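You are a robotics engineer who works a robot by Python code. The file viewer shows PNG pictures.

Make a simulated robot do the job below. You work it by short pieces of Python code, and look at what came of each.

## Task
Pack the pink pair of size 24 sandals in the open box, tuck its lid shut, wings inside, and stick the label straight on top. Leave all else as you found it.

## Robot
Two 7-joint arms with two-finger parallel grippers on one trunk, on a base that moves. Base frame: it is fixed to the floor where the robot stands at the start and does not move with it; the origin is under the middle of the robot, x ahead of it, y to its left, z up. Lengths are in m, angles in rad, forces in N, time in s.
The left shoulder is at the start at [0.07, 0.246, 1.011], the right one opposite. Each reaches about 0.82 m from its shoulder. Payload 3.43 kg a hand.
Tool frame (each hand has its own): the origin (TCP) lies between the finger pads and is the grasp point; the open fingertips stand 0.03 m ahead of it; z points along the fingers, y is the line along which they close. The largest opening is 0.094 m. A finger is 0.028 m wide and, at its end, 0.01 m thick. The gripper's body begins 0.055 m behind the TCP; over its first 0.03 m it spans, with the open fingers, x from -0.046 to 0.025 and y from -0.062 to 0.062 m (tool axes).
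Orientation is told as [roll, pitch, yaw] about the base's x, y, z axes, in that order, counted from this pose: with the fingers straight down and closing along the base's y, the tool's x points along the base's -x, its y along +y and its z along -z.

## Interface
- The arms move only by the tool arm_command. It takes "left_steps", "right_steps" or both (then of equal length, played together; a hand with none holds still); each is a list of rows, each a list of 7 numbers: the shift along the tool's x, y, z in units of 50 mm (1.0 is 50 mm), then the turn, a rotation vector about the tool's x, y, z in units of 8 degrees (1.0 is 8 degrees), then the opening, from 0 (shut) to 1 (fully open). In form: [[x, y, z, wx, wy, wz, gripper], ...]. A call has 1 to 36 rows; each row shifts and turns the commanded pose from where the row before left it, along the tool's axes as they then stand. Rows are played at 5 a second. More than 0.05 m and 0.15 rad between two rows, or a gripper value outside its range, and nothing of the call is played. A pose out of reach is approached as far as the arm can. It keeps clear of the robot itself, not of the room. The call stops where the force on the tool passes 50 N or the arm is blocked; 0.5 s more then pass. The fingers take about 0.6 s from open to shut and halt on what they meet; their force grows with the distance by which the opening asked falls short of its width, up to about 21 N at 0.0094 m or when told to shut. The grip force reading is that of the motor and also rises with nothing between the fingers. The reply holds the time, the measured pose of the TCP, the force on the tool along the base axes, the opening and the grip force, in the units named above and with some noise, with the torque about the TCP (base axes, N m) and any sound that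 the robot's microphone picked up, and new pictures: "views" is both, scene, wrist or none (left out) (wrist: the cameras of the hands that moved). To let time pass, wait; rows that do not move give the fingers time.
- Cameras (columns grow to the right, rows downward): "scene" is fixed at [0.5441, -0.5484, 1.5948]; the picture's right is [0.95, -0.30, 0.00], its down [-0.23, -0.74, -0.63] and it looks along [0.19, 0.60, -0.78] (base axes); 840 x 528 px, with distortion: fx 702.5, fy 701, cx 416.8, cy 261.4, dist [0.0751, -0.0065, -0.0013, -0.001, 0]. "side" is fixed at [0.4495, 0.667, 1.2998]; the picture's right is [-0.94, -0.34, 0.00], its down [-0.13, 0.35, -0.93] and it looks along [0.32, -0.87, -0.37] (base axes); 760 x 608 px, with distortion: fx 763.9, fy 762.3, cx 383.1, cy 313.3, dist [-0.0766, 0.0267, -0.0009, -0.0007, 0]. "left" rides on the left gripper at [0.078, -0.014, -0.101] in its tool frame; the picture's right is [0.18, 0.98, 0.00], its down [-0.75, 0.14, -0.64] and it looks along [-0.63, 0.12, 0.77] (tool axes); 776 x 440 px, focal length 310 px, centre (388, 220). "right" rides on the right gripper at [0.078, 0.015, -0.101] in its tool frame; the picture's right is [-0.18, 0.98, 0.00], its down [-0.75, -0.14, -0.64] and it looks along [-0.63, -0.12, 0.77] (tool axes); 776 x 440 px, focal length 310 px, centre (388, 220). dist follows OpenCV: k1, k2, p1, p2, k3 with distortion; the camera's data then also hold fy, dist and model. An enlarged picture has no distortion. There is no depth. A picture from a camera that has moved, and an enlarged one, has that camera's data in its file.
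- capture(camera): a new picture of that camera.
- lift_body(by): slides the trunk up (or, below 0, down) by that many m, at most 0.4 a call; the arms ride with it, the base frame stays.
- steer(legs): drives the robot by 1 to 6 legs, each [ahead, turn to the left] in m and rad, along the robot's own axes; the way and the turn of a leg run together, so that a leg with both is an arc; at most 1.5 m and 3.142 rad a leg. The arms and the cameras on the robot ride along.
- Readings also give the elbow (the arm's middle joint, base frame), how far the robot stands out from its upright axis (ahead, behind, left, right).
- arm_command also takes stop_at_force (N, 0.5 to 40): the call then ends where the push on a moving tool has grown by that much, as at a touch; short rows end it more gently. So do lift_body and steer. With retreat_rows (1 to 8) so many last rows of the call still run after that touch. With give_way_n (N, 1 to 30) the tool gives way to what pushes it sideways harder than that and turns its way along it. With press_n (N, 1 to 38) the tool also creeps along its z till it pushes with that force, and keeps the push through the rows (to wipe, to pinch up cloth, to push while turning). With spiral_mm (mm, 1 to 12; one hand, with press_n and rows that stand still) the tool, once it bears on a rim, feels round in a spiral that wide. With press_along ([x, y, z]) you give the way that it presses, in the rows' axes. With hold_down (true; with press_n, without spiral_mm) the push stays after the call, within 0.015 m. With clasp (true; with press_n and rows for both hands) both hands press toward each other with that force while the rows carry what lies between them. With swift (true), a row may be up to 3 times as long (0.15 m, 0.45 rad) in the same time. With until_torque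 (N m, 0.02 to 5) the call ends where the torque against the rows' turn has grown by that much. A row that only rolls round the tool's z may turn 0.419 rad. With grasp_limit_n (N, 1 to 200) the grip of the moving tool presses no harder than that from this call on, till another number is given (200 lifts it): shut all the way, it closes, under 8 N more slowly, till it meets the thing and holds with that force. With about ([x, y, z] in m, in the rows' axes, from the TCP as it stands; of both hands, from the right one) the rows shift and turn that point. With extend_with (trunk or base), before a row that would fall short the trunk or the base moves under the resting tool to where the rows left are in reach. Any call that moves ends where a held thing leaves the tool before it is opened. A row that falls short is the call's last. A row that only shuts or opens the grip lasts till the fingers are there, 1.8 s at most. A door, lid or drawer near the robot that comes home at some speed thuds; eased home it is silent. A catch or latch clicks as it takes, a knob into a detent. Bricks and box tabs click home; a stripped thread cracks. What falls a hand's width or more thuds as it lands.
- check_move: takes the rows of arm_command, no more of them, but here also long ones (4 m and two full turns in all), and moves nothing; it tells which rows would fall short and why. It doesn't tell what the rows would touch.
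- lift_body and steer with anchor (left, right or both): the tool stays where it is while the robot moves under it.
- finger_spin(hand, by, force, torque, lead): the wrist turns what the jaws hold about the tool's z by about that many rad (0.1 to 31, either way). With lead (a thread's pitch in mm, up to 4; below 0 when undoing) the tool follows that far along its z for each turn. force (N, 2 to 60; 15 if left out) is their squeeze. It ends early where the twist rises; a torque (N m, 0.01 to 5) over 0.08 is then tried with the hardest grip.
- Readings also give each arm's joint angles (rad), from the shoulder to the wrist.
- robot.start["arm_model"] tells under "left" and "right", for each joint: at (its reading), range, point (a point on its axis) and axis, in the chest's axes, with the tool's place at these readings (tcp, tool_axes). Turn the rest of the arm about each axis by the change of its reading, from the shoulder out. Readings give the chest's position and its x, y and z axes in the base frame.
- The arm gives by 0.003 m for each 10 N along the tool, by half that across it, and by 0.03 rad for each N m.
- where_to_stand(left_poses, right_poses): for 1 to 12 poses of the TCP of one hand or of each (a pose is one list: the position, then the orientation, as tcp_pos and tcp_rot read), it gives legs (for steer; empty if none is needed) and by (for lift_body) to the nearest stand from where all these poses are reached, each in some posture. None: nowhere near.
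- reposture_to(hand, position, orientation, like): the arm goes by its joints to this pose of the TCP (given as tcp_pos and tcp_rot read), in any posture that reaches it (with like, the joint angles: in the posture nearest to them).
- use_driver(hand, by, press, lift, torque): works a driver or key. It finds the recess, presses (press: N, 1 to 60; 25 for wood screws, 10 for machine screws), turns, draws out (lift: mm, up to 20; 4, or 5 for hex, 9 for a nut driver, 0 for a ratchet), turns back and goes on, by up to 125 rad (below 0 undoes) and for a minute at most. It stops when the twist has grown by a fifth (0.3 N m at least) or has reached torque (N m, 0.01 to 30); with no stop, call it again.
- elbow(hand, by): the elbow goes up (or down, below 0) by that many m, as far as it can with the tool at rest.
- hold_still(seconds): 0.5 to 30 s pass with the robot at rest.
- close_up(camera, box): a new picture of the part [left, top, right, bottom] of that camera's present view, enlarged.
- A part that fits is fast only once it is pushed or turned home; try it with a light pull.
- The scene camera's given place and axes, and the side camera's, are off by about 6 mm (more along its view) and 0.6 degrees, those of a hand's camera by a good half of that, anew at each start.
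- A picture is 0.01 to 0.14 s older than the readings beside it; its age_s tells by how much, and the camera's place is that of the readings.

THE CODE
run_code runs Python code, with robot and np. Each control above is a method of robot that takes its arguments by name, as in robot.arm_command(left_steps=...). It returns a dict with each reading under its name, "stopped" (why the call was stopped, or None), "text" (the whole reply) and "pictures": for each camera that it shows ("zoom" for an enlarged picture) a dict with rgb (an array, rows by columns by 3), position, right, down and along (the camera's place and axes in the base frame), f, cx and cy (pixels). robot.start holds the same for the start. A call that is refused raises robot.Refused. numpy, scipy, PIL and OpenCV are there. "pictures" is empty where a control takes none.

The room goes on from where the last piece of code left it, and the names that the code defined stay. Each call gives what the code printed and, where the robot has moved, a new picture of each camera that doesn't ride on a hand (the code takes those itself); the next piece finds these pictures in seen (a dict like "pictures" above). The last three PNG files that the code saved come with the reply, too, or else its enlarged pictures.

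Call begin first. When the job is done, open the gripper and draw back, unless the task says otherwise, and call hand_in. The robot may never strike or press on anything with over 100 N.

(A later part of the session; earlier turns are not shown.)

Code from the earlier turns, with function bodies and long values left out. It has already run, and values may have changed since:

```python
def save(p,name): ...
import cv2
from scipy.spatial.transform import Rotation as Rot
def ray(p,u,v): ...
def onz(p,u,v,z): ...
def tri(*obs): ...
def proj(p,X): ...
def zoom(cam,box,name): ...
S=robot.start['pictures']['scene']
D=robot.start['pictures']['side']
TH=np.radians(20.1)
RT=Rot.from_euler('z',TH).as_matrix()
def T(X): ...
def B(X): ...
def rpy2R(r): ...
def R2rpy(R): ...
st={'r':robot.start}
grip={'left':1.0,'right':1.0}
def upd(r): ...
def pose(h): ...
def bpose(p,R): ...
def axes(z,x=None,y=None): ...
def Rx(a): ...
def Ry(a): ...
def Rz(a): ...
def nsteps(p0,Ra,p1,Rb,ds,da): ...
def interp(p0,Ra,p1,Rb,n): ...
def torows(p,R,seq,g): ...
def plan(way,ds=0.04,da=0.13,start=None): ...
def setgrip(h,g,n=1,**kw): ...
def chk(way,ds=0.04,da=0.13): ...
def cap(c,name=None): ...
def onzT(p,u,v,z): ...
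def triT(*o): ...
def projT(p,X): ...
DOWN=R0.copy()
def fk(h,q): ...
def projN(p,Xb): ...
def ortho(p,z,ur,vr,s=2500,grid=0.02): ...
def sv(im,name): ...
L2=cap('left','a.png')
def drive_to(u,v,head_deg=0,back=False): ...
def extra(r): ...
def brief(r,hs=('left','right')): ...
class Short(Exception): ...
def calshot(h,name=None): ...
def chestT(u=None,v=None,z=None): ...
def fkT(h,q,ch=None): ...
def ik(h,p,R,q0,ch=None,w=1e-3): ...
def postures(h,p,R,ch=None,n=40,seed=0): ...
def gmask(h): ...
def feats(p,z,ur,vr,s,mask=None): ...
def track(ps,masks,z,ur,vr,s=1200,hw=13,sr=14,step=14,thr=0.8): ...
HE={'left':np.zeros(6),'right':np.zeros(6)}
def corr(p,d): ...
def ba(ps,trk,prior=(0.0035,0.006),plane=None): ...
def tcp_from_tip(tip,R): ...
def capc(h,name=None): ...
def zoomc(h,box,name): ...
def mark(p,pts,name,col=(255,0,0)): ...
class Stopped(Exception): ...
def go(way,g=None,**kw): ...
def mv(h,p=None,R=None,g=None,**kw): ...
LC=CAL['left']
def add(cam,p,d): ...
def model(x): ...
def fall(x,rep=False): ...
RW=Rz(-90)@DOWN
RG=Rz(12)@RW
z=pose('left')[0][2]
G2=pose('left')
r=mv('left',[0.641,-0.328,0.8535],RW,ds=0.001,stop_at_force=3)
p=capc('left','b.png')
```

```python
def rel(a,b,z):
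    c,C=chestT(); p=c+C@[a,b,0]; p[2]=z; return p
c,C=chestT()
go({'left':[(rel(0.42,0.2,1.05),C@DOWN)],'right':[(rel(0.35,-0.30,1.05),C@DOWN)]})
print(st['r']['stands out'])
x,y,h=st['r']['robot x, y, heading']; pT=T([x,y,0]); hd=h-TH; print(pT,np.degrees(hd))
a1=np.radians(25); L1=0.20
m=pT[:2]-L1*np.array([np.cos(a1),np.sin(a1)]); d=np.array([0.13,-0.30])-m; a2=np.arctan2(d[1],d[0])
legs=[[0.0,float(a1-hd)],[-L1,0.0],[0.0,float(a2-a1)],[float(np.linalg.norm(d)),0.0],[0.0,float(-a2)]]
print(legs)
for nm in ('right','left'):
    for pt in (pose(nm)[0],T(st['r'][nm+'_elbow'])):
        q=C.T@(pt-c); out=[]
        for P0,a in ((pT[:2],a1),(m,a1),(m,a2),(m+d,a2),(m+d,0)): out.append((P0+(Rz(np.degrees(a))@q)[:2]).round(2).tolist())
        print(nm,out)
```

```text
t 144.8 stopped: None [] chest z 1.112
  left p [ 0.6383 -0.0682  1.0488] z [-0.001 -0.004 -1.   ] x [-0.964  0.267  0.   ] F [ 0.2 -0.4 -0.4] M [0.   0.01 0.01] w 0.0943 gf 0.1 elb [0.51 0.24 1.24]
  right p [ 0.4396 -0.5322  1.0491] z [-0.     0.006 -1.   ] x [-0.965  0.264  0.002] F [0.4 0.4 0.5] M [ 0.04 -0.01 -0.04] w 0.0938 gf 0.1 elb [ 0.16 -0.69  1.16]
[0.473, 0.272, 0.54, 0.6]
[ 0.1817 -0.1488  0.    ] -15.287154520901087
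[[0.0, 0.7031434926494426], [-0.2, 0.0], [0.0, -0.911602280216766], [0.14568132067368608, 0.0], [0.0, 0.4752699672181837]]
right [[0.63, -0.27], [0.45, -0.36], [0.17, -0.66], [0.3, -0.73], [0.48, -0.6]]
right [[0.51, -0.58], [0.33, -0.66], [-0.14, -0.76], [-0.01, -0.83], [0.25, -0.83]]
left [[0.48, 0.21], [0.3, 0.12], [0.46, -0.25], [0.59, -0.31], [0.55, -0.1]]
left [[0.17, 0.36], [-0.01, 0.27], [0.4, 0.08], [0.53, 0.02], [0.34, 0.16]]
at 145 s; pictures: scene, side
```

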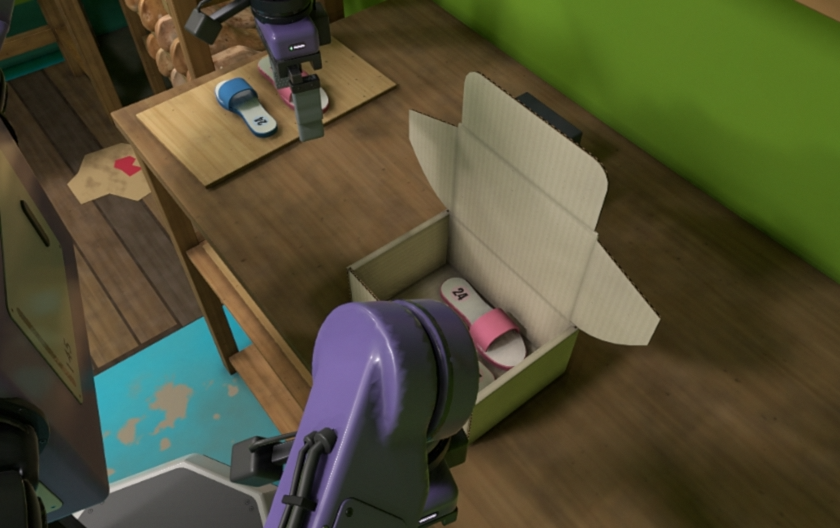

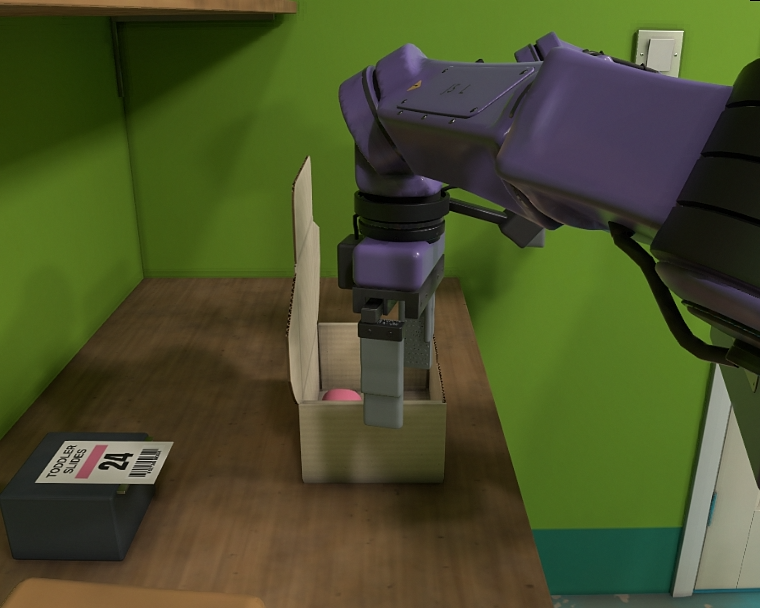

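```python
L2c=corr(L2,HE['left']);Dc=corr(D,HE['side']);L9=corr(LC[9],HE['left'])
for a in [(58,188),(72,80),(85,26)]: print('wall foot',onzT(L2c,*a,0.0))
for a in [(235,180),(160,157),(60,130)]: print('wall foot',onzT(L9,*a,0.0))
for a in [(459,277),(143,277)]: print('table end',onzT(Dc,*a,0.8225))
def onv(p,u,v,vv):
    o,d=ray(p,u,v);o=T(o);d=T(d);return o+d*(vv-o[1])/d[1]
def onu(p,u,v,uu):
    o,d=ray(p,u,v);o=T(o);d=T(d);return o+d*(uu-o[0])/d[0]
print('switch',onv(Dc,659,55,-0.94),'door frame',onv(Dc,720,390,-0.94),'shelf',onv(Dc,297,14,-0.9),onv(Dc,118,18,-0.9))
```

```text
wall foot [ 0.4999 -0.9692  0.    ]
wall foot [ 0.1284 -0.9771  0.    ]
wall foot [-0.0618 -0.9628  0.    ]
wall foot [ 0.2282 -0.9672  0.    ]
wall foot [-0.0579 -0.9609  0.    ]
wall foot [-0.4006 -0.9703  0.    ]
table end [ 0.4981 -0.9558  0.8225]
table end [ 1.1281 -0.9559  0.8225]
switch [ 0.1538 -0.94    1.2493] door frame [-0.0646 -0.94    0.5765] shelf [ 0.7959 -0.9     1.3138] [ 1.1038 -0.9     1.3103]
at 145 s; pictures: none, as the robot has not moved
```

```python
Za=zoomc('side',[0,0,340,200],'a.png'); Zb=zoomc('scene',[640,0,840,126],'b.png')
Sc=corr(S,HE['scene'])
for z in (1.30,1.32,1.35,1.4): print(z,onzT(Sc,797,0,z),onzT(Sc,840,25,z))
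for vv in (0.0,-0.2,-0.4,-0.6,-0.9): print(vv,onv(Dc,297,13,vv),onv(Dc,297,0,vv),onv(Dc,0,16,vv))
print('bracket',onu(Dc,115,20,1.125),onu(Dc,120,97,1.125))
```

```text
1.3 [ 0.827  -0.4957  1.3   ] [ 0.8222 -0.5316  1.3   ]
1.32 [ 0.7922 -0.5099  1.32  ] [ 0.7878 -0.5433  1.32  ]
1.35 [ 0.74   -0.5312  1.35  ] [ 0.7361 -0.5608  1.35  ]
1.4 [ 0.6531 -0.5668  1.4   ] [ 0.65 -0.59  1.4 ]
0.0 [0.7023 0.     1.3075] [0.7021 0.     1.3148] [0.8819 0.     1.308 ]
-0.2 [ 0.7231 -0.2     1.3093] [ 0.7228 -0.2     1.3196] [ 0.977 -0.2    1.31 ]
-0.4 [ 0.7439 -0.4     1.311 ] [ 0.7434 -0.4     1.3244] [ 1.0721 -0.4     1.312 ]
-0.6 [ 0.7647 -0.6     1.3128] [ 0.7641 -0.6     1.3292] [ 1.1673 -0.6     1.314 ]
-0.9 [ 0.7958 -0.9     1.3155] [ 0.7951 -0.9     1.3364] [ 1.31  -0.9    1.317]
bracket [ 1.125  -0.9474  1.3072] [ 1.125  -0.9302  1.1749]
at 145 s; pictures: a.png, b.png
```

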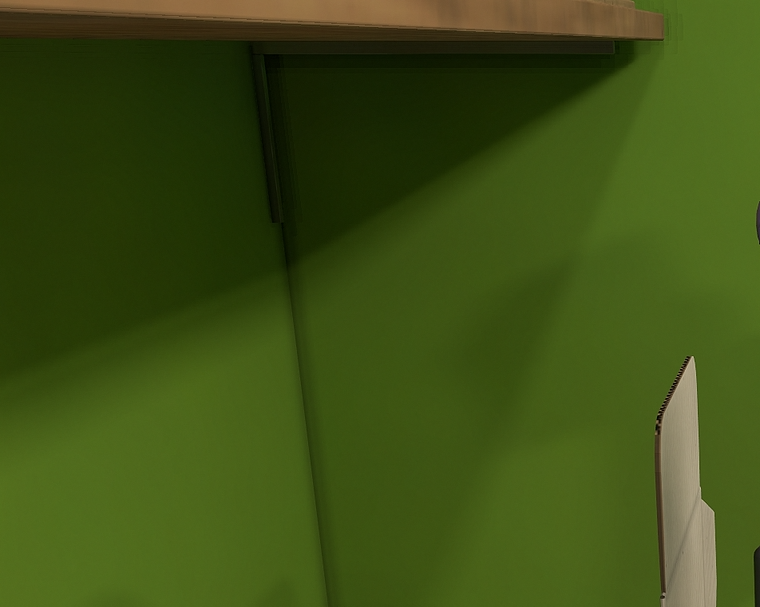

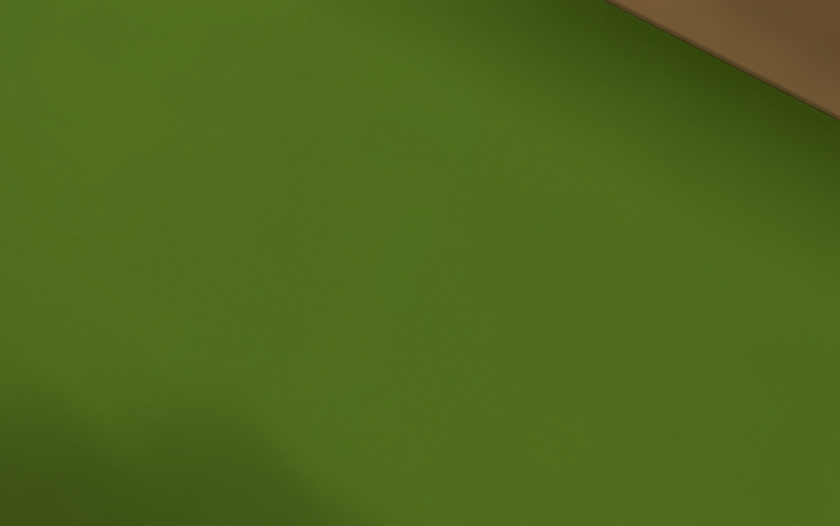

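```python
a1=np.radians(23); L1=0.19
m=pT[:2]-L1*np.array([np.cos(a1),np.sin(a1)]); d=np.array([0.13,-0.28])-m; a2=np.arctan2(d[1],d[0])
legs=[[0.0,float(a1-hd)],[-L1,0.0],[0.0,float(a2-a1)],[float(np.linalg.norm(d)),0.0],[0.0,float(-a2)]]
r=upd(robot.steer(legs=legs)); brief(r); assert not r['stopped']
x,y,h=r['robot x, y, heading']; print(T([x,y,0]),np.degrees(h-TH))
r=upd(robot.lift_body(by=0.08,anchor='both')); brief(r)
print(r['left_joint angles'],r['right_joint angles'])
```

```text
t 152.8 stopped: None [] chest z 1.1119
  left p [ 0.5503 -0.0837  1.0501] z [-0.003 -0.001 -1.   ] x [-1.     0.007  0.003] F [ 0.4 -0.   0.5] M [-0.02 -0.02 -0.01] w 0.0943 gf 0.1 elb [0.34 0.18 1.24]
  right p [ 0.4746 -0.5832  1.0505] z [-0.003  0.003 -1.   ] x [-1.     0.011  0.003] F [-0.7 -1.1 -0.4] M [-0.   -0.03  0.01] w 0.0938 gf 0.1 elb [ 0.24 -0.81  1.16]
[ 0.1298 -0.2778  0.    ] -0.7340265245781764
t 154.6 stopped: None [] chest z 1.1902
  left p [ 0.5501 -0.0842  1.0497] z [-0.003  0.001 -1.   ] x [-1.     0.007  0.003] F [-0.2  0.2  0. ] M [-0.03 -0.01 -0.01] w 0.0943 gf 0.0 elb [0.36 0.18 1.29]
  right p [ 0.475  -0.5835  1.05  ] z [-0.005  0.003 -1.   ] x [-1.     0.011  0.005] F [ 1.2  0.3 -0.1] M [-0.02  0.02 -0.05] w 0.0938 gf 0.1 elb [ 0.23 -0.82  1.21]
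[2.267, 0.96, 0.972, 2.142, -0.756, -1.642, 1.531] [2.506, 1.499, 0.799, 2.382, -0.738, -2.012, 1.531]
at 155 s; pictures: scene, side
```

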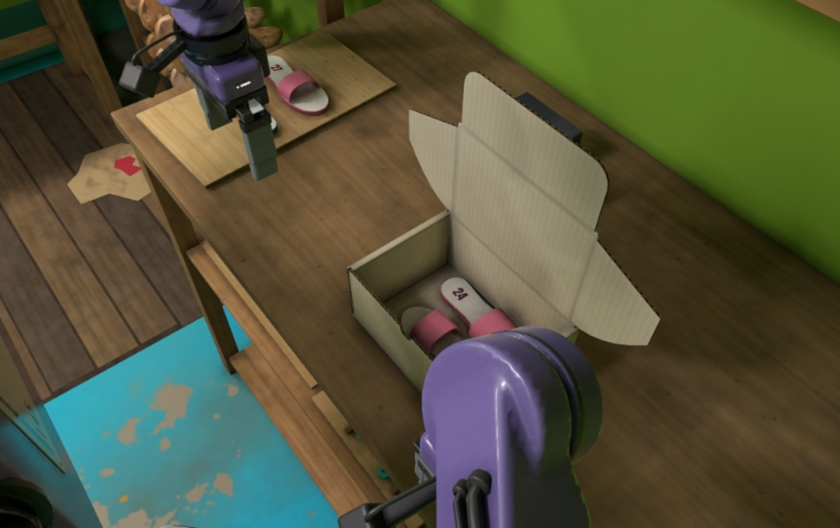

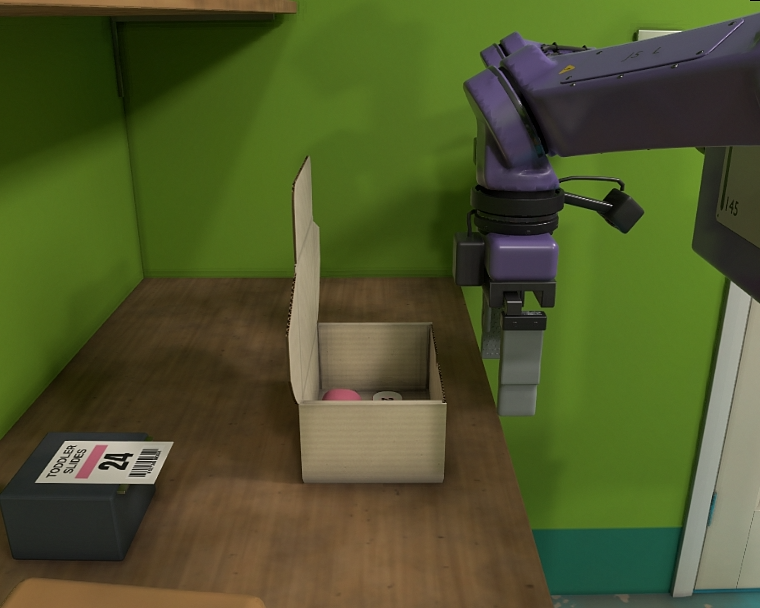

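```python
RV=Ry(-35)@DOWN
go({'left':[([0.62,-0.23,1.08],RV)],'right':[([0.62,-0.48,1.08],RV)]},g=1.0)
pl=corr(calshot('left','a.png'),HE['left']);pr=corr(calshot('right','b.png'),HE['right'])
def orthoP(p,O,ex,ey,xr,yr,s=2500,grid=0.01):
    "plane O+x*ex+y*ey in the table frame; x right, y up"
    H=int((yr[1]-yr[0])*s);W=int(abs(xr[1]-xr[0])*s);sg=np.sign(xr[1]-xr[0])
    Y,X=np.meshgrid(yr[1]-np.arange(H)/s,xr[0]+sg*np.arange(W)/s,indexing='ij')
    Pn=(np.array(O,float)+X[...,None]*np.array(ex,float)+Y[...,None]*np.array(ey,float))@RT.T
    u,v=projN(p,Pn); im=cv2.remap(np.asarray(p['rgb']).astype('uint8'),u.astype('f4'),v.astype('f4'),cv2.INTER_CUBIC)
    if grid:
        ov=im.copy()
        for k in np.arange(np.ceil(yr[0]/grid),yr[1]/grid):
            y=int(round((yr[1]-k*grid)*s));cv2.line(ov,(0,y),(W,y),(0,255,255),1)
            if k%2==0:
                for I in (im,ov): cv2.putText(I,'%.2f'%(k*grid),(0,y-2),0,0.4,(255,255,0),1)
        for k in np.arange(np.ceil(min(xr)/grid),max(xr)/grid):
            x=int(round(abs(k*grid-xr[0])*s));cv2.line(ov,(x,0),(x,H),(0,255,255),1)
            if k%2==0:
                for I in (im,ov): cv2.putText(I,'%.2f'%(k*grid),(x+1,H-4),0,0.38,(255,255,0),1)
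        im=cv2.addWeighted(im,0.8,ov,0.2,0)
    return im
zl=zoomc('left',[130,0,620,280],'x.png');zr=zoomc('right',[170,0,660,280],'x.png')
sv(np.hstack([orthoP(zl,[0.7365,0,0],[0,1,0],[0,0,1],(-0.14,-0.30),(0.90,1.09),3000),orthoP(zr,[0.7365,0,0],[0,1,0],[0,0,1],(-0.40,-0.56),(0.90,1.09),3000)]),'c.png')
```

```text
t 156.3 stopped: None [] chest z 1.1903
  left p [ 0.6185 -0.231   1.0801] z [ 0.575  0.001 -0.819] x [-0.819 -0.    -0.575] F [-0.5 -0.   0.3] M [ 0.01 -0.03  0.01] w 0.0943 gf 0.1 elb [0.42 0.07 1.35]
  right p [ 0.6184 -0.4807  1.0832] z [ 0.575  0.001 -0.819] x [-0.819 -0.    -0.575] F [-0.7 -0.5  0.4] M [ 0.01  0.02 -0.01] w 0.0938 gf 0.1 elb [ 0.34 -0.76  1.3 ]
at 157 s; pictures: scene, side, b.png, x.png, c.png
```

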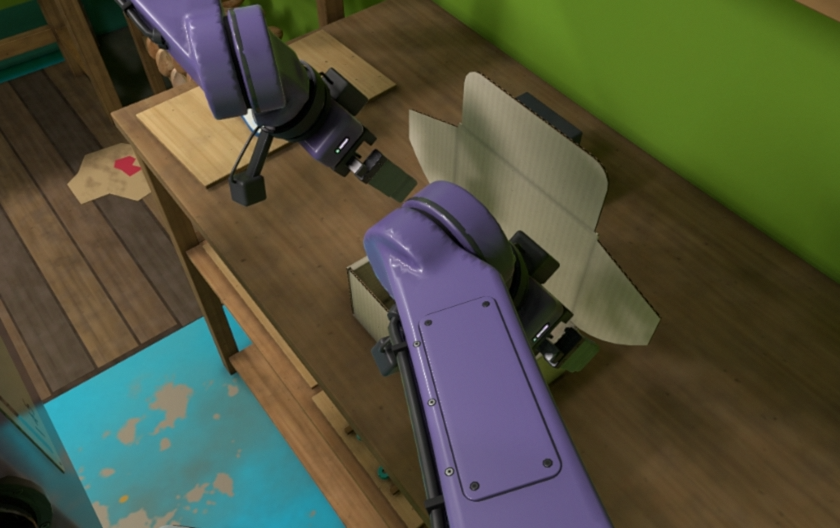

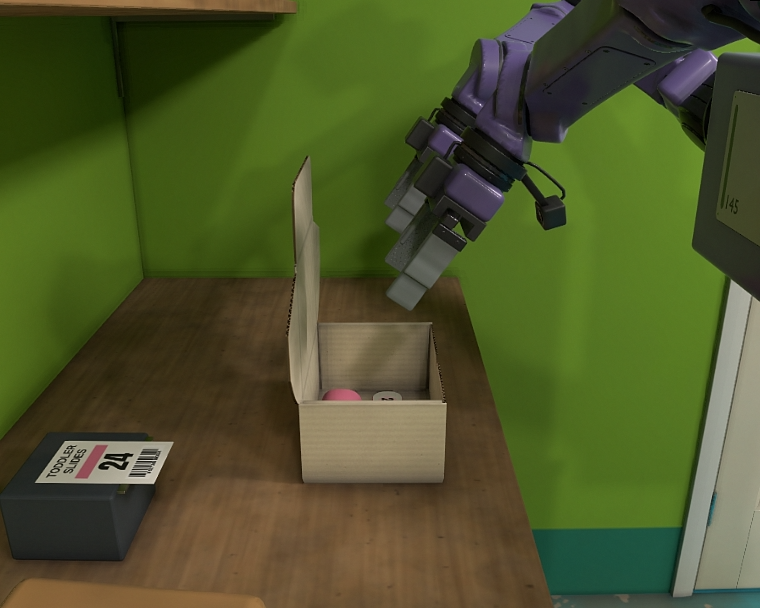

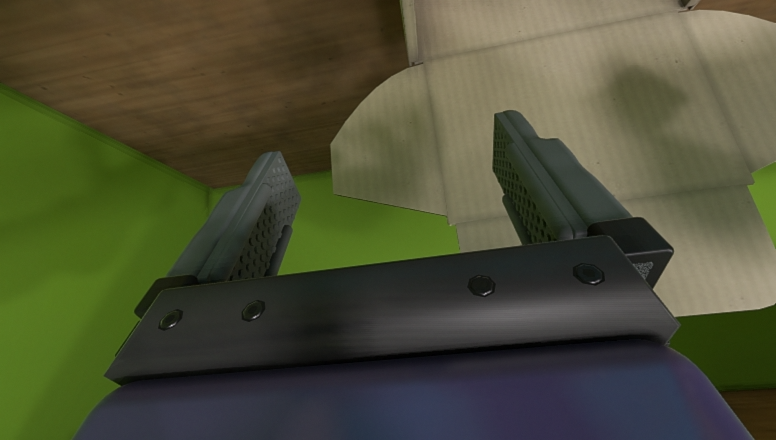

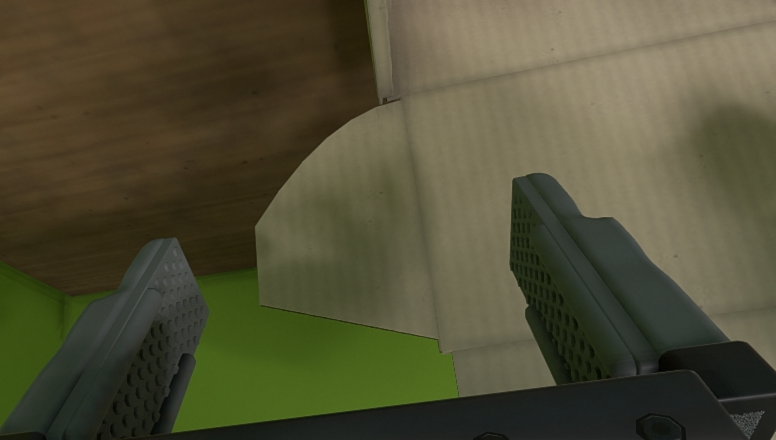

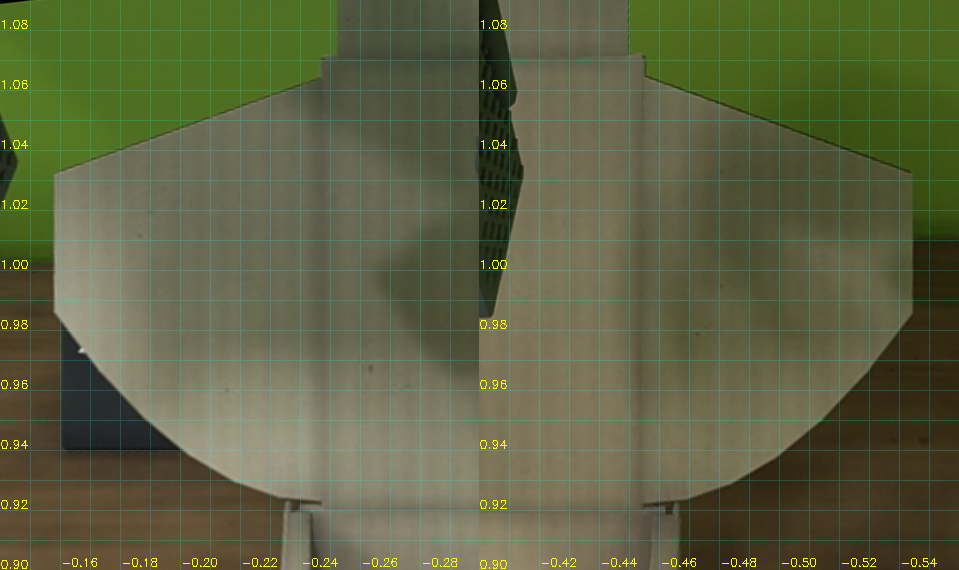

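```python
zs=zoomc('side',[230,240,480,490],'a.png')
sv(np.hstack([orthoP(zs,[0,-0.158,0],[1,0,0],[0,0,1],(0.78,0.70),(0.90,1.06),4000),orthoP(zs,[0,-0.235,0],[1,0,0],[0,0,1],(0.76,0.57),(0.80,0.96),4000)]),'b.png')
sv(np.asarray(zl['rgb']).astype('uint8'),'c.png')
```

```text
Traceback (most recent call last):
  File "code37", line 2, in <module>
    sv(np.hstack([orthoP(zs,[0,-0.158,0],[1,0,0],[0,0,1],(0.78,0.70),(0.90,1.06),4000),orthoP(zs,[0,-0.235,0],[1,0,0],[0,0,1],(0.76,0.57),(0.80,0.96),4000)]),'b.png')
       ~~~~~~~~~^^^^^^^^^^^^^^^^^^^^^^^^^^^^^^^^^^^^^^^^^^^^^^^^^^^^^^^^^^^^^^^^^^^^^^^^^^^^^^^^^^^^^^^^^^^^^^^^^^^^^^^^^^^^^^^^^^^^^^^^^^^^^^^^^^^^^^^^^^^^^
ValueError: all the input array dimensions except for the concatenation axis must match exactly, but along dimension 0, the array at index 0 has size 640 and the array at index 1 has size 639
at 157 s; pictures: a.png
```

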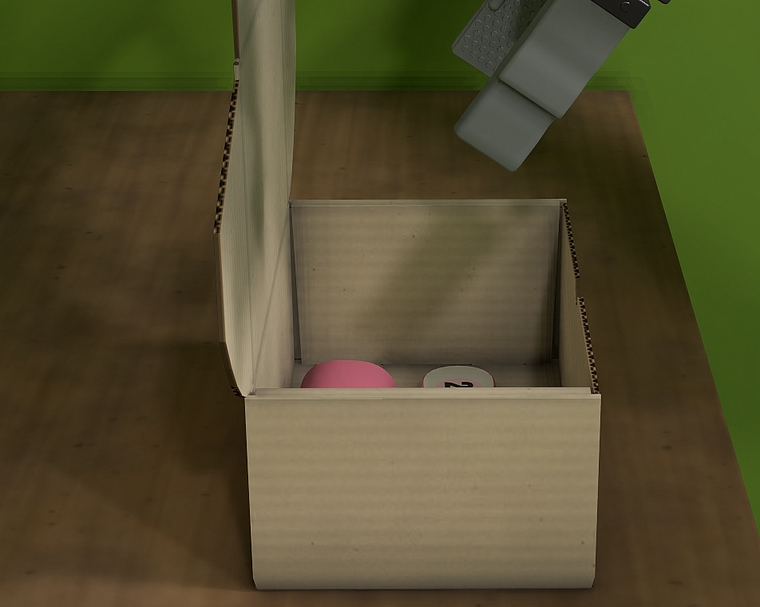

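```python
def cat(ims,ax=1):
    n=min(i.shape[1-ax] for i in ims); return np.concatenate([i[:n] if ax==1 else i[:,:n] for i in ims],ax)
for n,a,vv in [('wing tip back',(213,234),-0.158),('wing tip front',(220,234),-0.158),('low back',(219,343),-0.158),('low front',(226,343),-0.158),('lid top back',(234,62),-0.2473),('lid top front',(240,62),-0.2473),('BL',(245,398),-0.235),('FL',(601,394),-0.235),('FL in',(593,392),-0.235),('FLb',(595,588),-0.235),('FR',(567,200),-0.466),('BR',(289,200),-0.466)]:
    print(n,onv(zs,*a,vv))
p,R=pose('left')
for x in (-0.014,0.014): print(projT(zs,p+R@[x,0.052,0.03]))
BOX=dict(uh=0.7385,zh=0.9205,vc=-0.351,hw=0.1037)
def lidpt(s,w,vv,phi):
    "s along the lid, w out of its inner face, phi from upright (deg)"
    return np.array([BOX['uh'],vv,BOX['zh']])+Ry(-phi)@np.array([-w,0,s])
def wingpose(h,psi,phi,s=0.125,w=0.066,lean=12,n=0.0):
    sg=1 if h=='left' else -1
    Q=Ry(-phi)@Rz(sg*(psi-90))      # wing frame: -x = outwards along the wing, y = its normal
    p=np.array([BOX['uh'],BOX['vc']+sg*BOX['hw'],BOX['zh']])+Q@np.array([-w,sg*n,s])
    return p,Q@Ry(-lean)@DOWN
for h in ('left','right'):
    q=np.array(st['r'][h+'_joint angles'])
    for psi,phi,s_ in [(0,0,0.175),(0,0,0.125),(45,0,0.125),(98,0,0.125),(98,25,0.125),(98,48,0.125)]:
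        p,R=wingpose(h,psi,phi,s_); q,e=ik(h,p,R,q); pts=fkT(h,q)[2]; print(h,psi,phi,p.round(3),q.round(2),round(e,4),'elb',pts[3].round(2),'wr',pts[5].round(3))
```

```text
wing tip back [ 0.7395 -0.158   1.0314]
wing tip front [ 0.7369 -0.158   1.0314]
low back [ 0.7393 -0.158   0.9856]
low front [ 0.7366 -0.158   0.9856]
lid top back [ 0.7395 -0.2473  1.0712]
lid top front [ 0.737  -0.2473  1.0712]
BL [ 0.7395 -0.235   0.9206]
FL [ 0.5832 -0.235   0.9225]
FL in [ 0.5867 -0.235   0.9235]
FLb [ 0.5828 -0.235   0.8225]
FR [ 0.5837 -0.466   0.9214]
BR [ 0.7384 -0.466   0.9214]
[456.6104 135.6456]
[515.8632 174.8522]
left 0 0 [ 0.738 -0.181  1.096] [ 1.71  0.44  1.62  1.16 -0.72 -1.92 -0.2 ] 0.0 elb [0.47 0.06 1.23] wr [ 0.738 -0.142  1.281]
left 0 0 [ 0.738 -0.181  1.046] [ 1.63  0.46  1.61  1.2  -0.83 -1.81 -0.25] 0.0 elb [0.47 0.06 1.21] wr [ 0.739 -0.142  1.231]
left 45 0 [ 0.692 -0.201  1.046] [ 1.76  0.57  1.45  1.57 -0.98 -1.6   0.7 ] 0.0 elb [0.46 0.09 1.23] wr [ 0.664 -0.173  1.231]
left 98 0 [ 0.673 -0.256  1.045] [ 1.96  0.32  1.21  1.54 -0.94 -1.56  1.78] 0.0 elb [0.47 0.02 1.29] wr [ 0.634 -0.262  1.231]
left 98 25 [ 0.626 -0.256  1.006] [ 1.95  0.39  1.14  2.01 -1.61 -1.49  2.34] 0.0 elb [0.47 0.05 1.28] wr [ 0.512 -0.262  1.158]
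left 98 48 [ 0.602 -0.256  0.956] [ 1.79  0.27  0.96  2.13 -2.08 -1.84  2.91] 0.0 elb [0.48 0.01 1.24] wr [ 0.438 -0.262  1.051]
right 0 0 [ 0.738 -0.521  1.096] [ 1.79  0.68  1.49  1.18 -0.63 -1.93 -0.44] 0.0 elb [ 0.43 -0.69  1.24] wr [ 0.738 -0.56   1.281]
right 0 0 [ 0.738 -0.521  1.046] [ 1.7   0.7   1.48  1.22 -0.72 -1.81 -0.5 ] 0.0 elb [ 0.43 -0.7   1.22] wr [ 0.739 -0.56   1.231]
right 45 0 [ 0.692 -0.501  1.046] [ 1.83  0.87  1.35  1.64 -0.93 -1.58  0.42] 0.0 elb [ 0.4  -0.73  1.24] wr [ 0.664 -0.529  1.231]
right 98 0 [ 0.673 -0.446  1.045] [ 2.02  0.67  1.13  1.74 -0.99 -1.53  1.58] 0.0 elb [ 0.42 -0.69  1.29] wr [ 0.634 -0.44   1.231]
right 98 25 [ 0.626 -0.446  1.006] [ 1.93  0.89  1.1   2.23 -1.77 -1.41  2.04] 0.0 elb [ 0.39 -0.74  1.25] wr [ 0.512 -0.44   1.158]
right 98 48 [ 0.602 -0.446  0.956] [ 1.67  0.89  0.96  2.37 -2.53 -1.62  2.52] 0.0 elb [ 0.39 -0.74  1.19] wr [ 0.438 -0.44   1.051]
at 157 s; pictures: none, as the robot has not moved
```

```python
BOX['uh']=0.7381
def both(f): return {h:f(h) for h in ('left','right')}
def w1(h):
    p,R=wingpose(h,0,0,s=0.14,w=0.125); return [(p+[-0.09,0,0],R),(p,R)]
go(both(w1),g=0.3,ds=0.025)
print(st['r']['left_joint angles'],st['r']['right_joint angles'])
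pl=capc('left');pr=capc('right')
mark(pl,[lidpt(0.112,0,-0.158,0),lidpt(0.144,0,-0.2473,0)],'a.png');mark(pr,[lidpt(0.112,0,-0.5445,0),lidpt(0.144,0,-0.4548,0)],'b.png')
```

```text
t 161.3 stopped: None [] chest z 1.1913
  left p [ 0.7375 -0.122   1.0601] z [ 0.    -0.211 -0.977] x [-0.002  0.977 -0.211] F [-0.7 -0.3 -0.6] M [-0.02  0.04 -0.02] w 0.0278 gf 0.2 elb [0.46 0.1  1.25]
  right p [ 0.7389 -0.5794  1.0584] z [-0.003  0.21  -0.978] x [-0.002 -0.978 -0.21 ] F [-0.   0.8 -0.1] M [-0.02  0.04 -0.04] w 0.028 gf 0.1 elb [ 0.41 -0.71  1.26]
[1.843, 0.585, 1.302, 1.257, -0.637, -1.684, -0.426] [1.927, 0.744, 1.129, 1.175, -0.529, -1.716, -0.721]
at 161 s; pictures: scene, side, a.png, b.png
```

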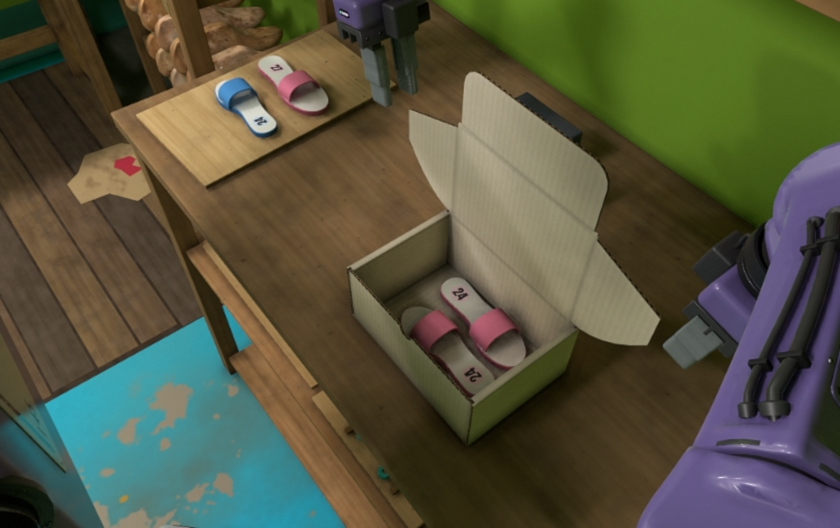

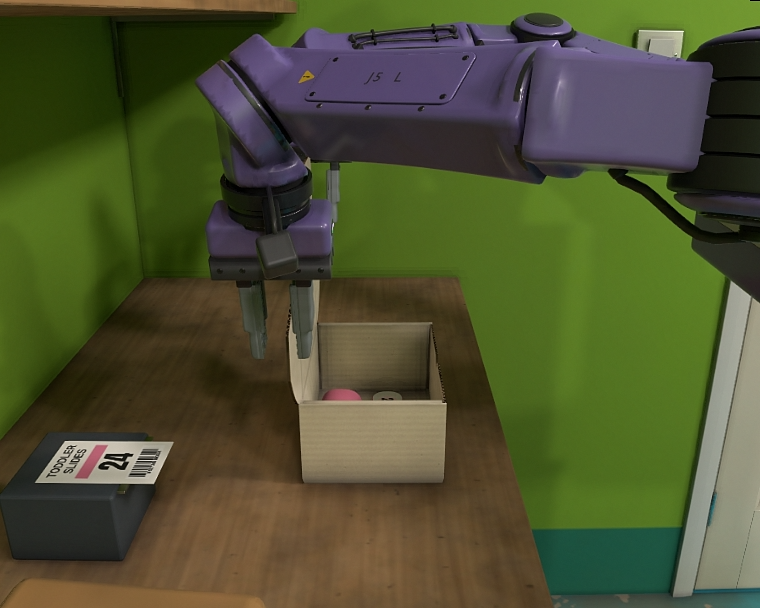

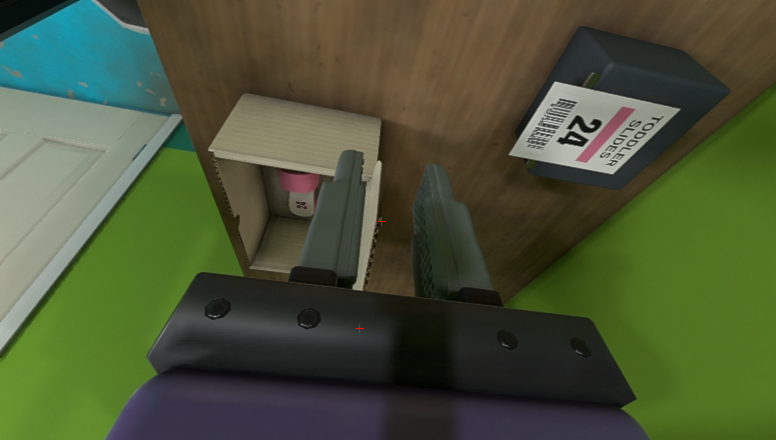

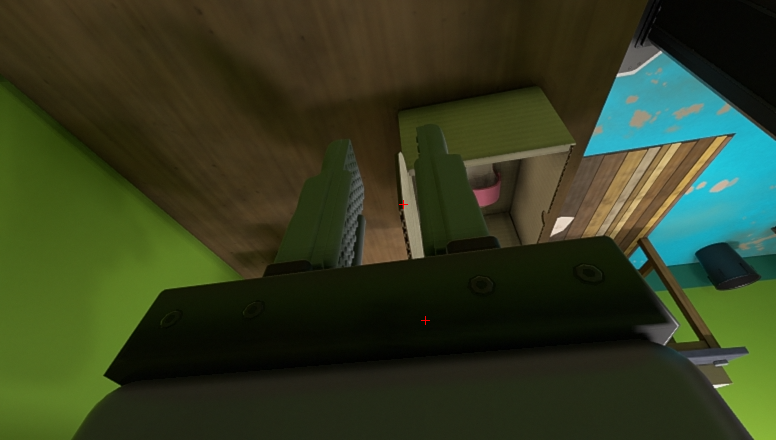

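```python
go(both(lambda h:[wingpose(h,0,0)]),ds=0.008)
go(both(lambda h:[wingpose(h,0,0)]),ds=0.008)
zl=zoomc('left',[300,100,500,300],'a.png');zr=zoomc('right',[290,90,490,290],'b.png')
```

```text
t 163.5 stopped: None [] chest z 1.1881
  left p [ 0.739  -0.1821  1.0458] z [ 0.005 -0.203 -0.979] x [-0.001  0.979 -0.203] F [ 0.6 -0.2  0.2] M [-0.01  0.04  0.  ] w 0.0278 gf 0.0 elb [0.47 0.06 1.25]
  right p [ 0.7391 -0.5209  1.0443] z [ 0.005  0.206 -0.979] x [ 0.001 -0.979 -0.206] F [-1.3 -0.3 -0.2] M [-0.02 -0.02  0.  ] w 0.028 gf 0.0 elb [ 0.43 -0.69  1.26]
t 164.0 stopped: None [] chest z 1.1881
  left p [ 0.7382 -0.182   1.0462] z [ 0.    -0.212 -0.977] x [-0.002  0.977 -0.212] F [ 0.4  0.3 -0.1] M [ 0.    0.06 -0.06] w 0.0278 gf 0.0 elb [0.47 0.06 1.25]
  right p [ 0.7371 -0.5193  1.0461] z [-0.001  0.208 -0.978] x [ 0.    -0.978 -0.208] F [-0.1  0.6 -0.1] M [-0.02  0.02  0.02] w 0.028 gf 0.1 elb [ 0.43 -0.69  1.26]
at 164 s; pictures: scene, side, a.png, b.png
```

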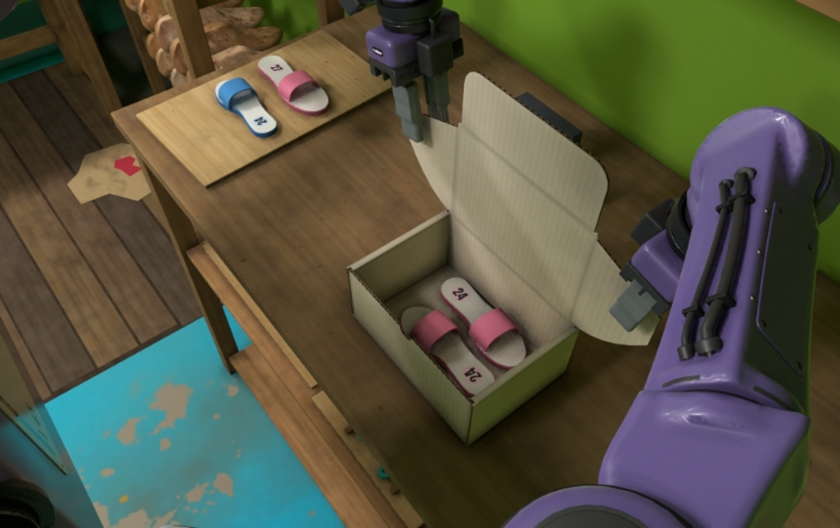

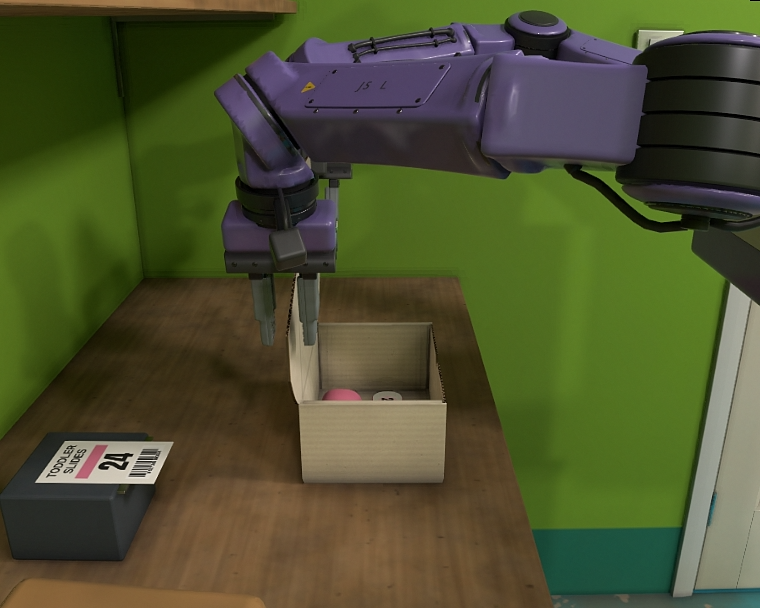

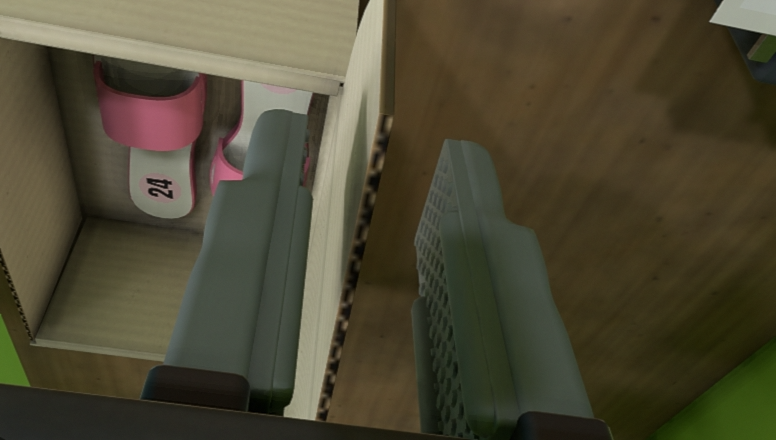

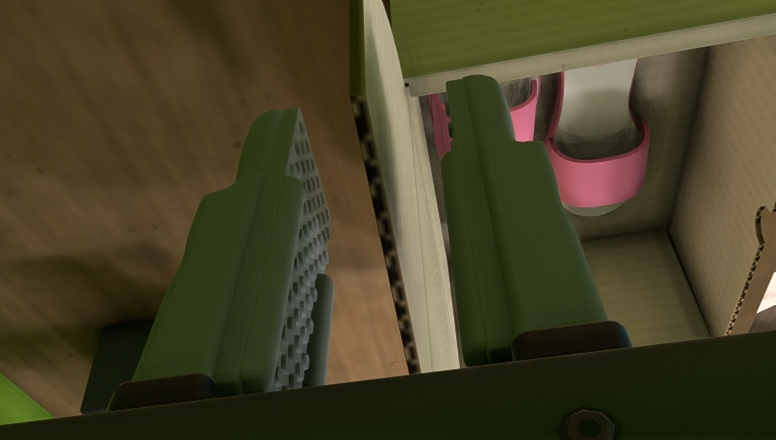

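```python
def grip2(g,n=1,**kw):
    for h in grip: grip[h]=g
    r=upd(robot.arm_command(left_steps=[[0,0,0,0,0,0,float(g)]]*n,right_steps=[[0,0,0,0,0,0,float(g)]]*n,**kw)); brief(r); return r
def still(t=2,hs=('left','right')):
    r=upd(robot.hold_still(seconds=t))
    for h in hs: print('   mean',h,'F',T(r[h+'_force']).round(2),'M',T(r[h+'_moment']).round(3),'p',pose(h)[0])
    return r
def follow(seqs,**kw):
    "seqs: hand -> list of poses, the first being the nominal present pose"
    rows={h+'_steps':torows(*seqs[h][0],seqs[h][1:],grip[h]) for h in seqs}
    c=robot.check_move(**rows)
    if 'would fall short' in c['text']: raise Short(c['text'])
    r=upd(robot.arm_command(**rows,**kw)); brief(r,list(seqs))
    for h in seqs:
        p,R=pose(h); print('   err',h,((p-seqs[h][-1][0])*1000).round(1),np.degrees(Rot.from_matrix(R@seqs[h][-1][1].T).as_rotvec()).round(2))
    if r['stopped'] and 'stop_at_force' not in kw: raise Stopped(r['stopped'])
    return r
still(2)
grip2(0.0,1,grasp_limit_n=5); grip2(0.0,3); still(2)
follow(both(lambda h:[wingpose(h,a,0) for a in np.linspace(0,45,16)])); still(2)
cap('left','a.png');cap('right','b.png');
```

```text
mean left F [-0.53 -0.87 -0.7 ] M [-0.006  0.013 -0.02 ] p [ 0.7383 -0.182   1.0462]
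   mean right F [-2.07  0.76  0.2 ] M [0.013 0.006 0.04 ] p [ 0.7372 -0.5195  1.046 ]
t 168.7 stopped: None [] chest z 1.1881
  left p [ 0.7385 -0.1819  1.0464] z [-0.003 -0.209 -0.978] x [ 0.005  0.978 -0.209] F [-0.  -0.4  1.1] M [ 0.02 -0.01  0.01] w 0.0028 gf 4.4 elb [0.47 0.06 1.25]
  right p [ 0.7365 -0.5196  1.0457] z [-0.003  0.208 -0.978] x [-0.001 -0.978 -0.208] F [-0.8  0.3 -0.1] M [-0.01  0.   -0.02] w 0.0026 gf 5.8 elb [ 0.43 -0.69  1.26]
t 169.4 stopped: None [] chest z 1.1881
  left p [ 0.7385 -0.1819  1.0464] z [-0.003 -0.209 -0.978] x [ 0.005  0.978 -0.209] F [-0.9 -0.1  0.3] M [-0.04 -0.01 -0.02] w 0.0029 gf 4.9 elb [0.47 0.06 1.25]
  right p [ 0.7365 -0.5196  1.0457] z [-0.003  0.208 -0.978] x [-0.001 -0.978 -0.208] F [0.3 0.3 0. ] M [-0.   -0.01 -0.03] w 0.0026 gf 5.0 elb [ 0.43 -0.69  1.26]
   mean left F [-0.33 -0.31  0.7 ] M [ 0.038 -0.014 -0.02 ] p [ 0.7386 -0.1819  1.0464]
   mean right F [-0.18 -0.79 -0.7 ] M [ 0.028 -0.01  -0.02 ] p [ 0.7365 -0.5196  1.0457]
t 175.0 stopped: None [] chest z 1.1903
  left p [ 0.6904 -0.1995  1.0457] z [ 0.145 -0.15  -0.978] x [-0.685  0.698 -0.208] F [ 0.2 -0.1 -0.3] M [ 0.09 -0.08 -0.18] w 0.0029 gf 5.3 elb [0.45 0.08 1.29]
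  right p [ 0.6895 -0.4999  1.0449] z [ 0.149  0.147 -0.978] x [-0.687 -0.696 -0.209] F [ 0.3 -0.7 -0.1] M [ 0.03 -0.    0.09] w 0.0025 gf 5.1 elb [ 0.39 -0.72  1.3 ]
   err left [-1.   1.1  0.2] [-0.1   0.06 -0.56]
   err right [-1.9  1.5 -0.6] [-0.06 -0.18  0.35]
   mean left F [ 1.06 -1.77 -0.4 ] M [ 0.004 -0.076 -0.13 ] p [ 0.6902 -0.1995  1.0456]
   mean right F [-0.25  0.2   0.3 ] M [ 0.024 -0.051  0.13 ] p [ 0.6894 -0.4999  1.0449]
at 177 s; pictures: scene, side, a.png, b.png
```

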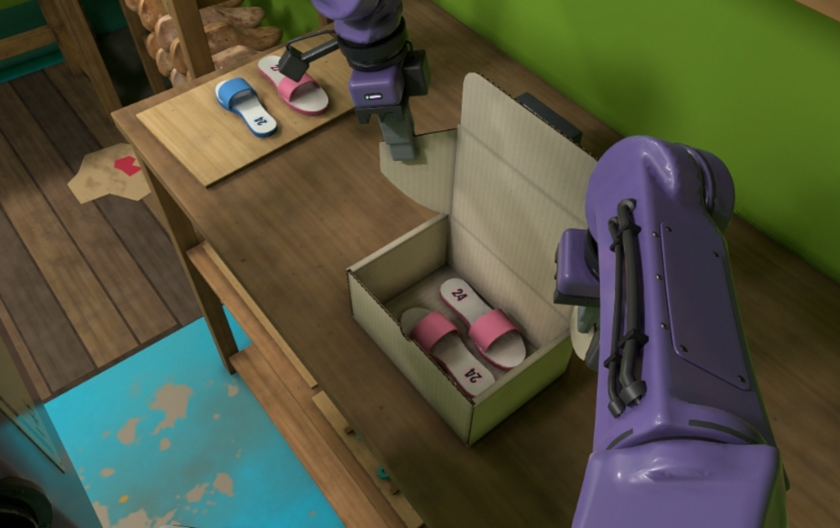

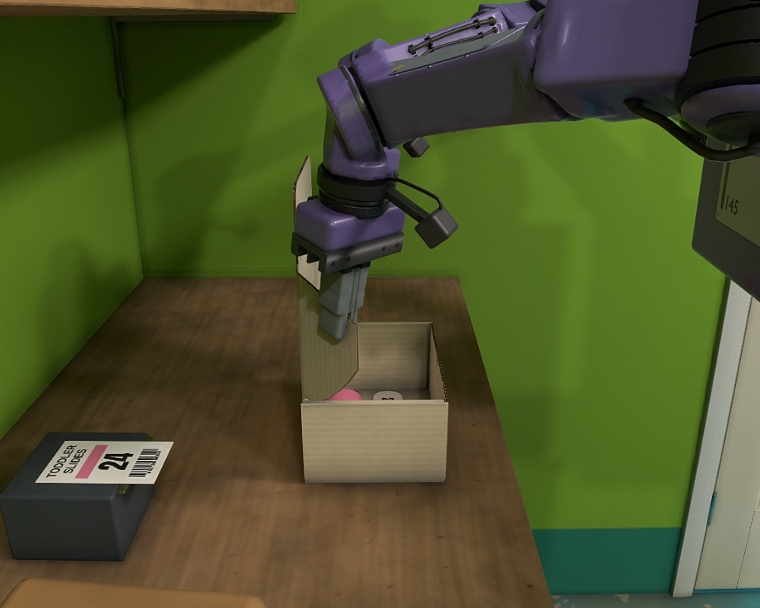

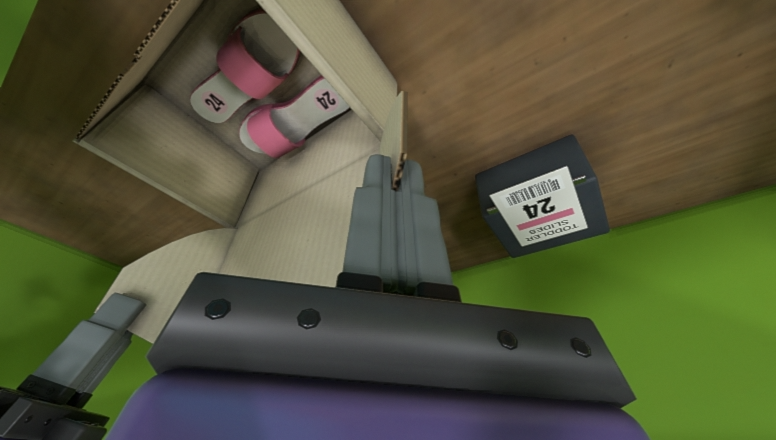

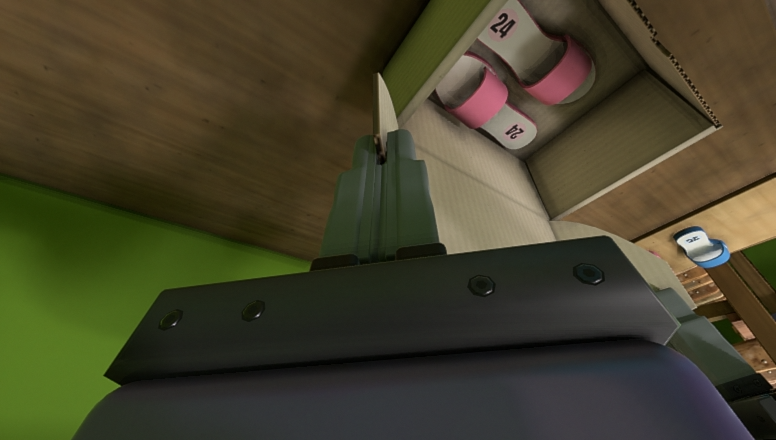

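```python
follow(both(lambda h:[wingpose(h,a,0) for a in np.linspace(45,75,11)])); still(2)
follow(both(lambda h:[wingpose(h,a,0) for a in np.linspace(75,98,9)])); still(2)
cap('left','a.png');cap('right','b.png');zoom('side',[230,200,480,490],'c.png');
```

```text
t 179.6 stopped: None [] chest z 1.1901
  left p [ 0.6743 -0.2295  1.0472] z [ 0.196 -0.056 -0.979] x [-0.943  0.265 -0.204] F [-0.1  0.5  0.7] M [ 0.07 -0.01 -0.11] w 0.0025 gf 5.5 elb [0.45 0.04 1.33]
  right p [ 0.6719 -0.4708  1.0469] z [ 0.202  0.056 -0.978] x [-0.943 -0.258 -0.209] F [0.  0.6 0.2] M [0.   0.03 0.15] w 0.0026 gf 4.9 elb [ 0.39 -0.69  1.33]
   err left [-0.1  0.7  1.7] [ 0.01  0.26 -0.7 ]
   err right [-2.4  1.   1.4] [ 0.08 -0.07  0.32]
   mean left F [ 0.25 -0.2   0.1 ] M [-0.009  0.003 -0.09 ] p [ 0.6743 -0.2298  1.0471]
   mean right F [-0.32  0.01 -0.1 ] M [0.003 0.009 0.09 ] p [ 0.6722 -0.471   1.0467]
t 183.7 stopped: None [] chest z 1.19
  left p [ 0.673  -0.2575  1.0487] z [ 0.198  0.03  -0.98 ] x [-0.972 -0.126 -0.201] F [ 0.3  0.1 -0.6] M [-0.    0.02 -0.05] w 0.0025 gf 5.8 elb [ 0.45 -0.01  1.35]
  right p [ 0.6704 -0.4445  1.0461] z [ 0.205 -0.027 -0.978] x [-0.97   0.13  -0.207] F [-0.2  0.7  0.2] M [ 0.01 -0.03  0.11] w 0.0026 gf 5.5 elb [ 0.4  -0.65  1.36]
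   err left [ 0.3 -1.   3.2] [ 0.17  0.45 -0.55]
   err right [-2.4  1.1  0.6] [0.01 0.08 0.39]
   mean left F [-0.91  0.12 -0.3 ] M [ 0.049  0.046 -0.04 ] p [ 0.6731 -0.2576  1.0484]
   mean right F [-0.46  0.49  0.9 ] M [ 0.006 -0.013  0.12 ] p [ 0.6705 -0.4445  1.0461]
at 186 s; pictures: scene, side, a.png, b.png, c.png
```

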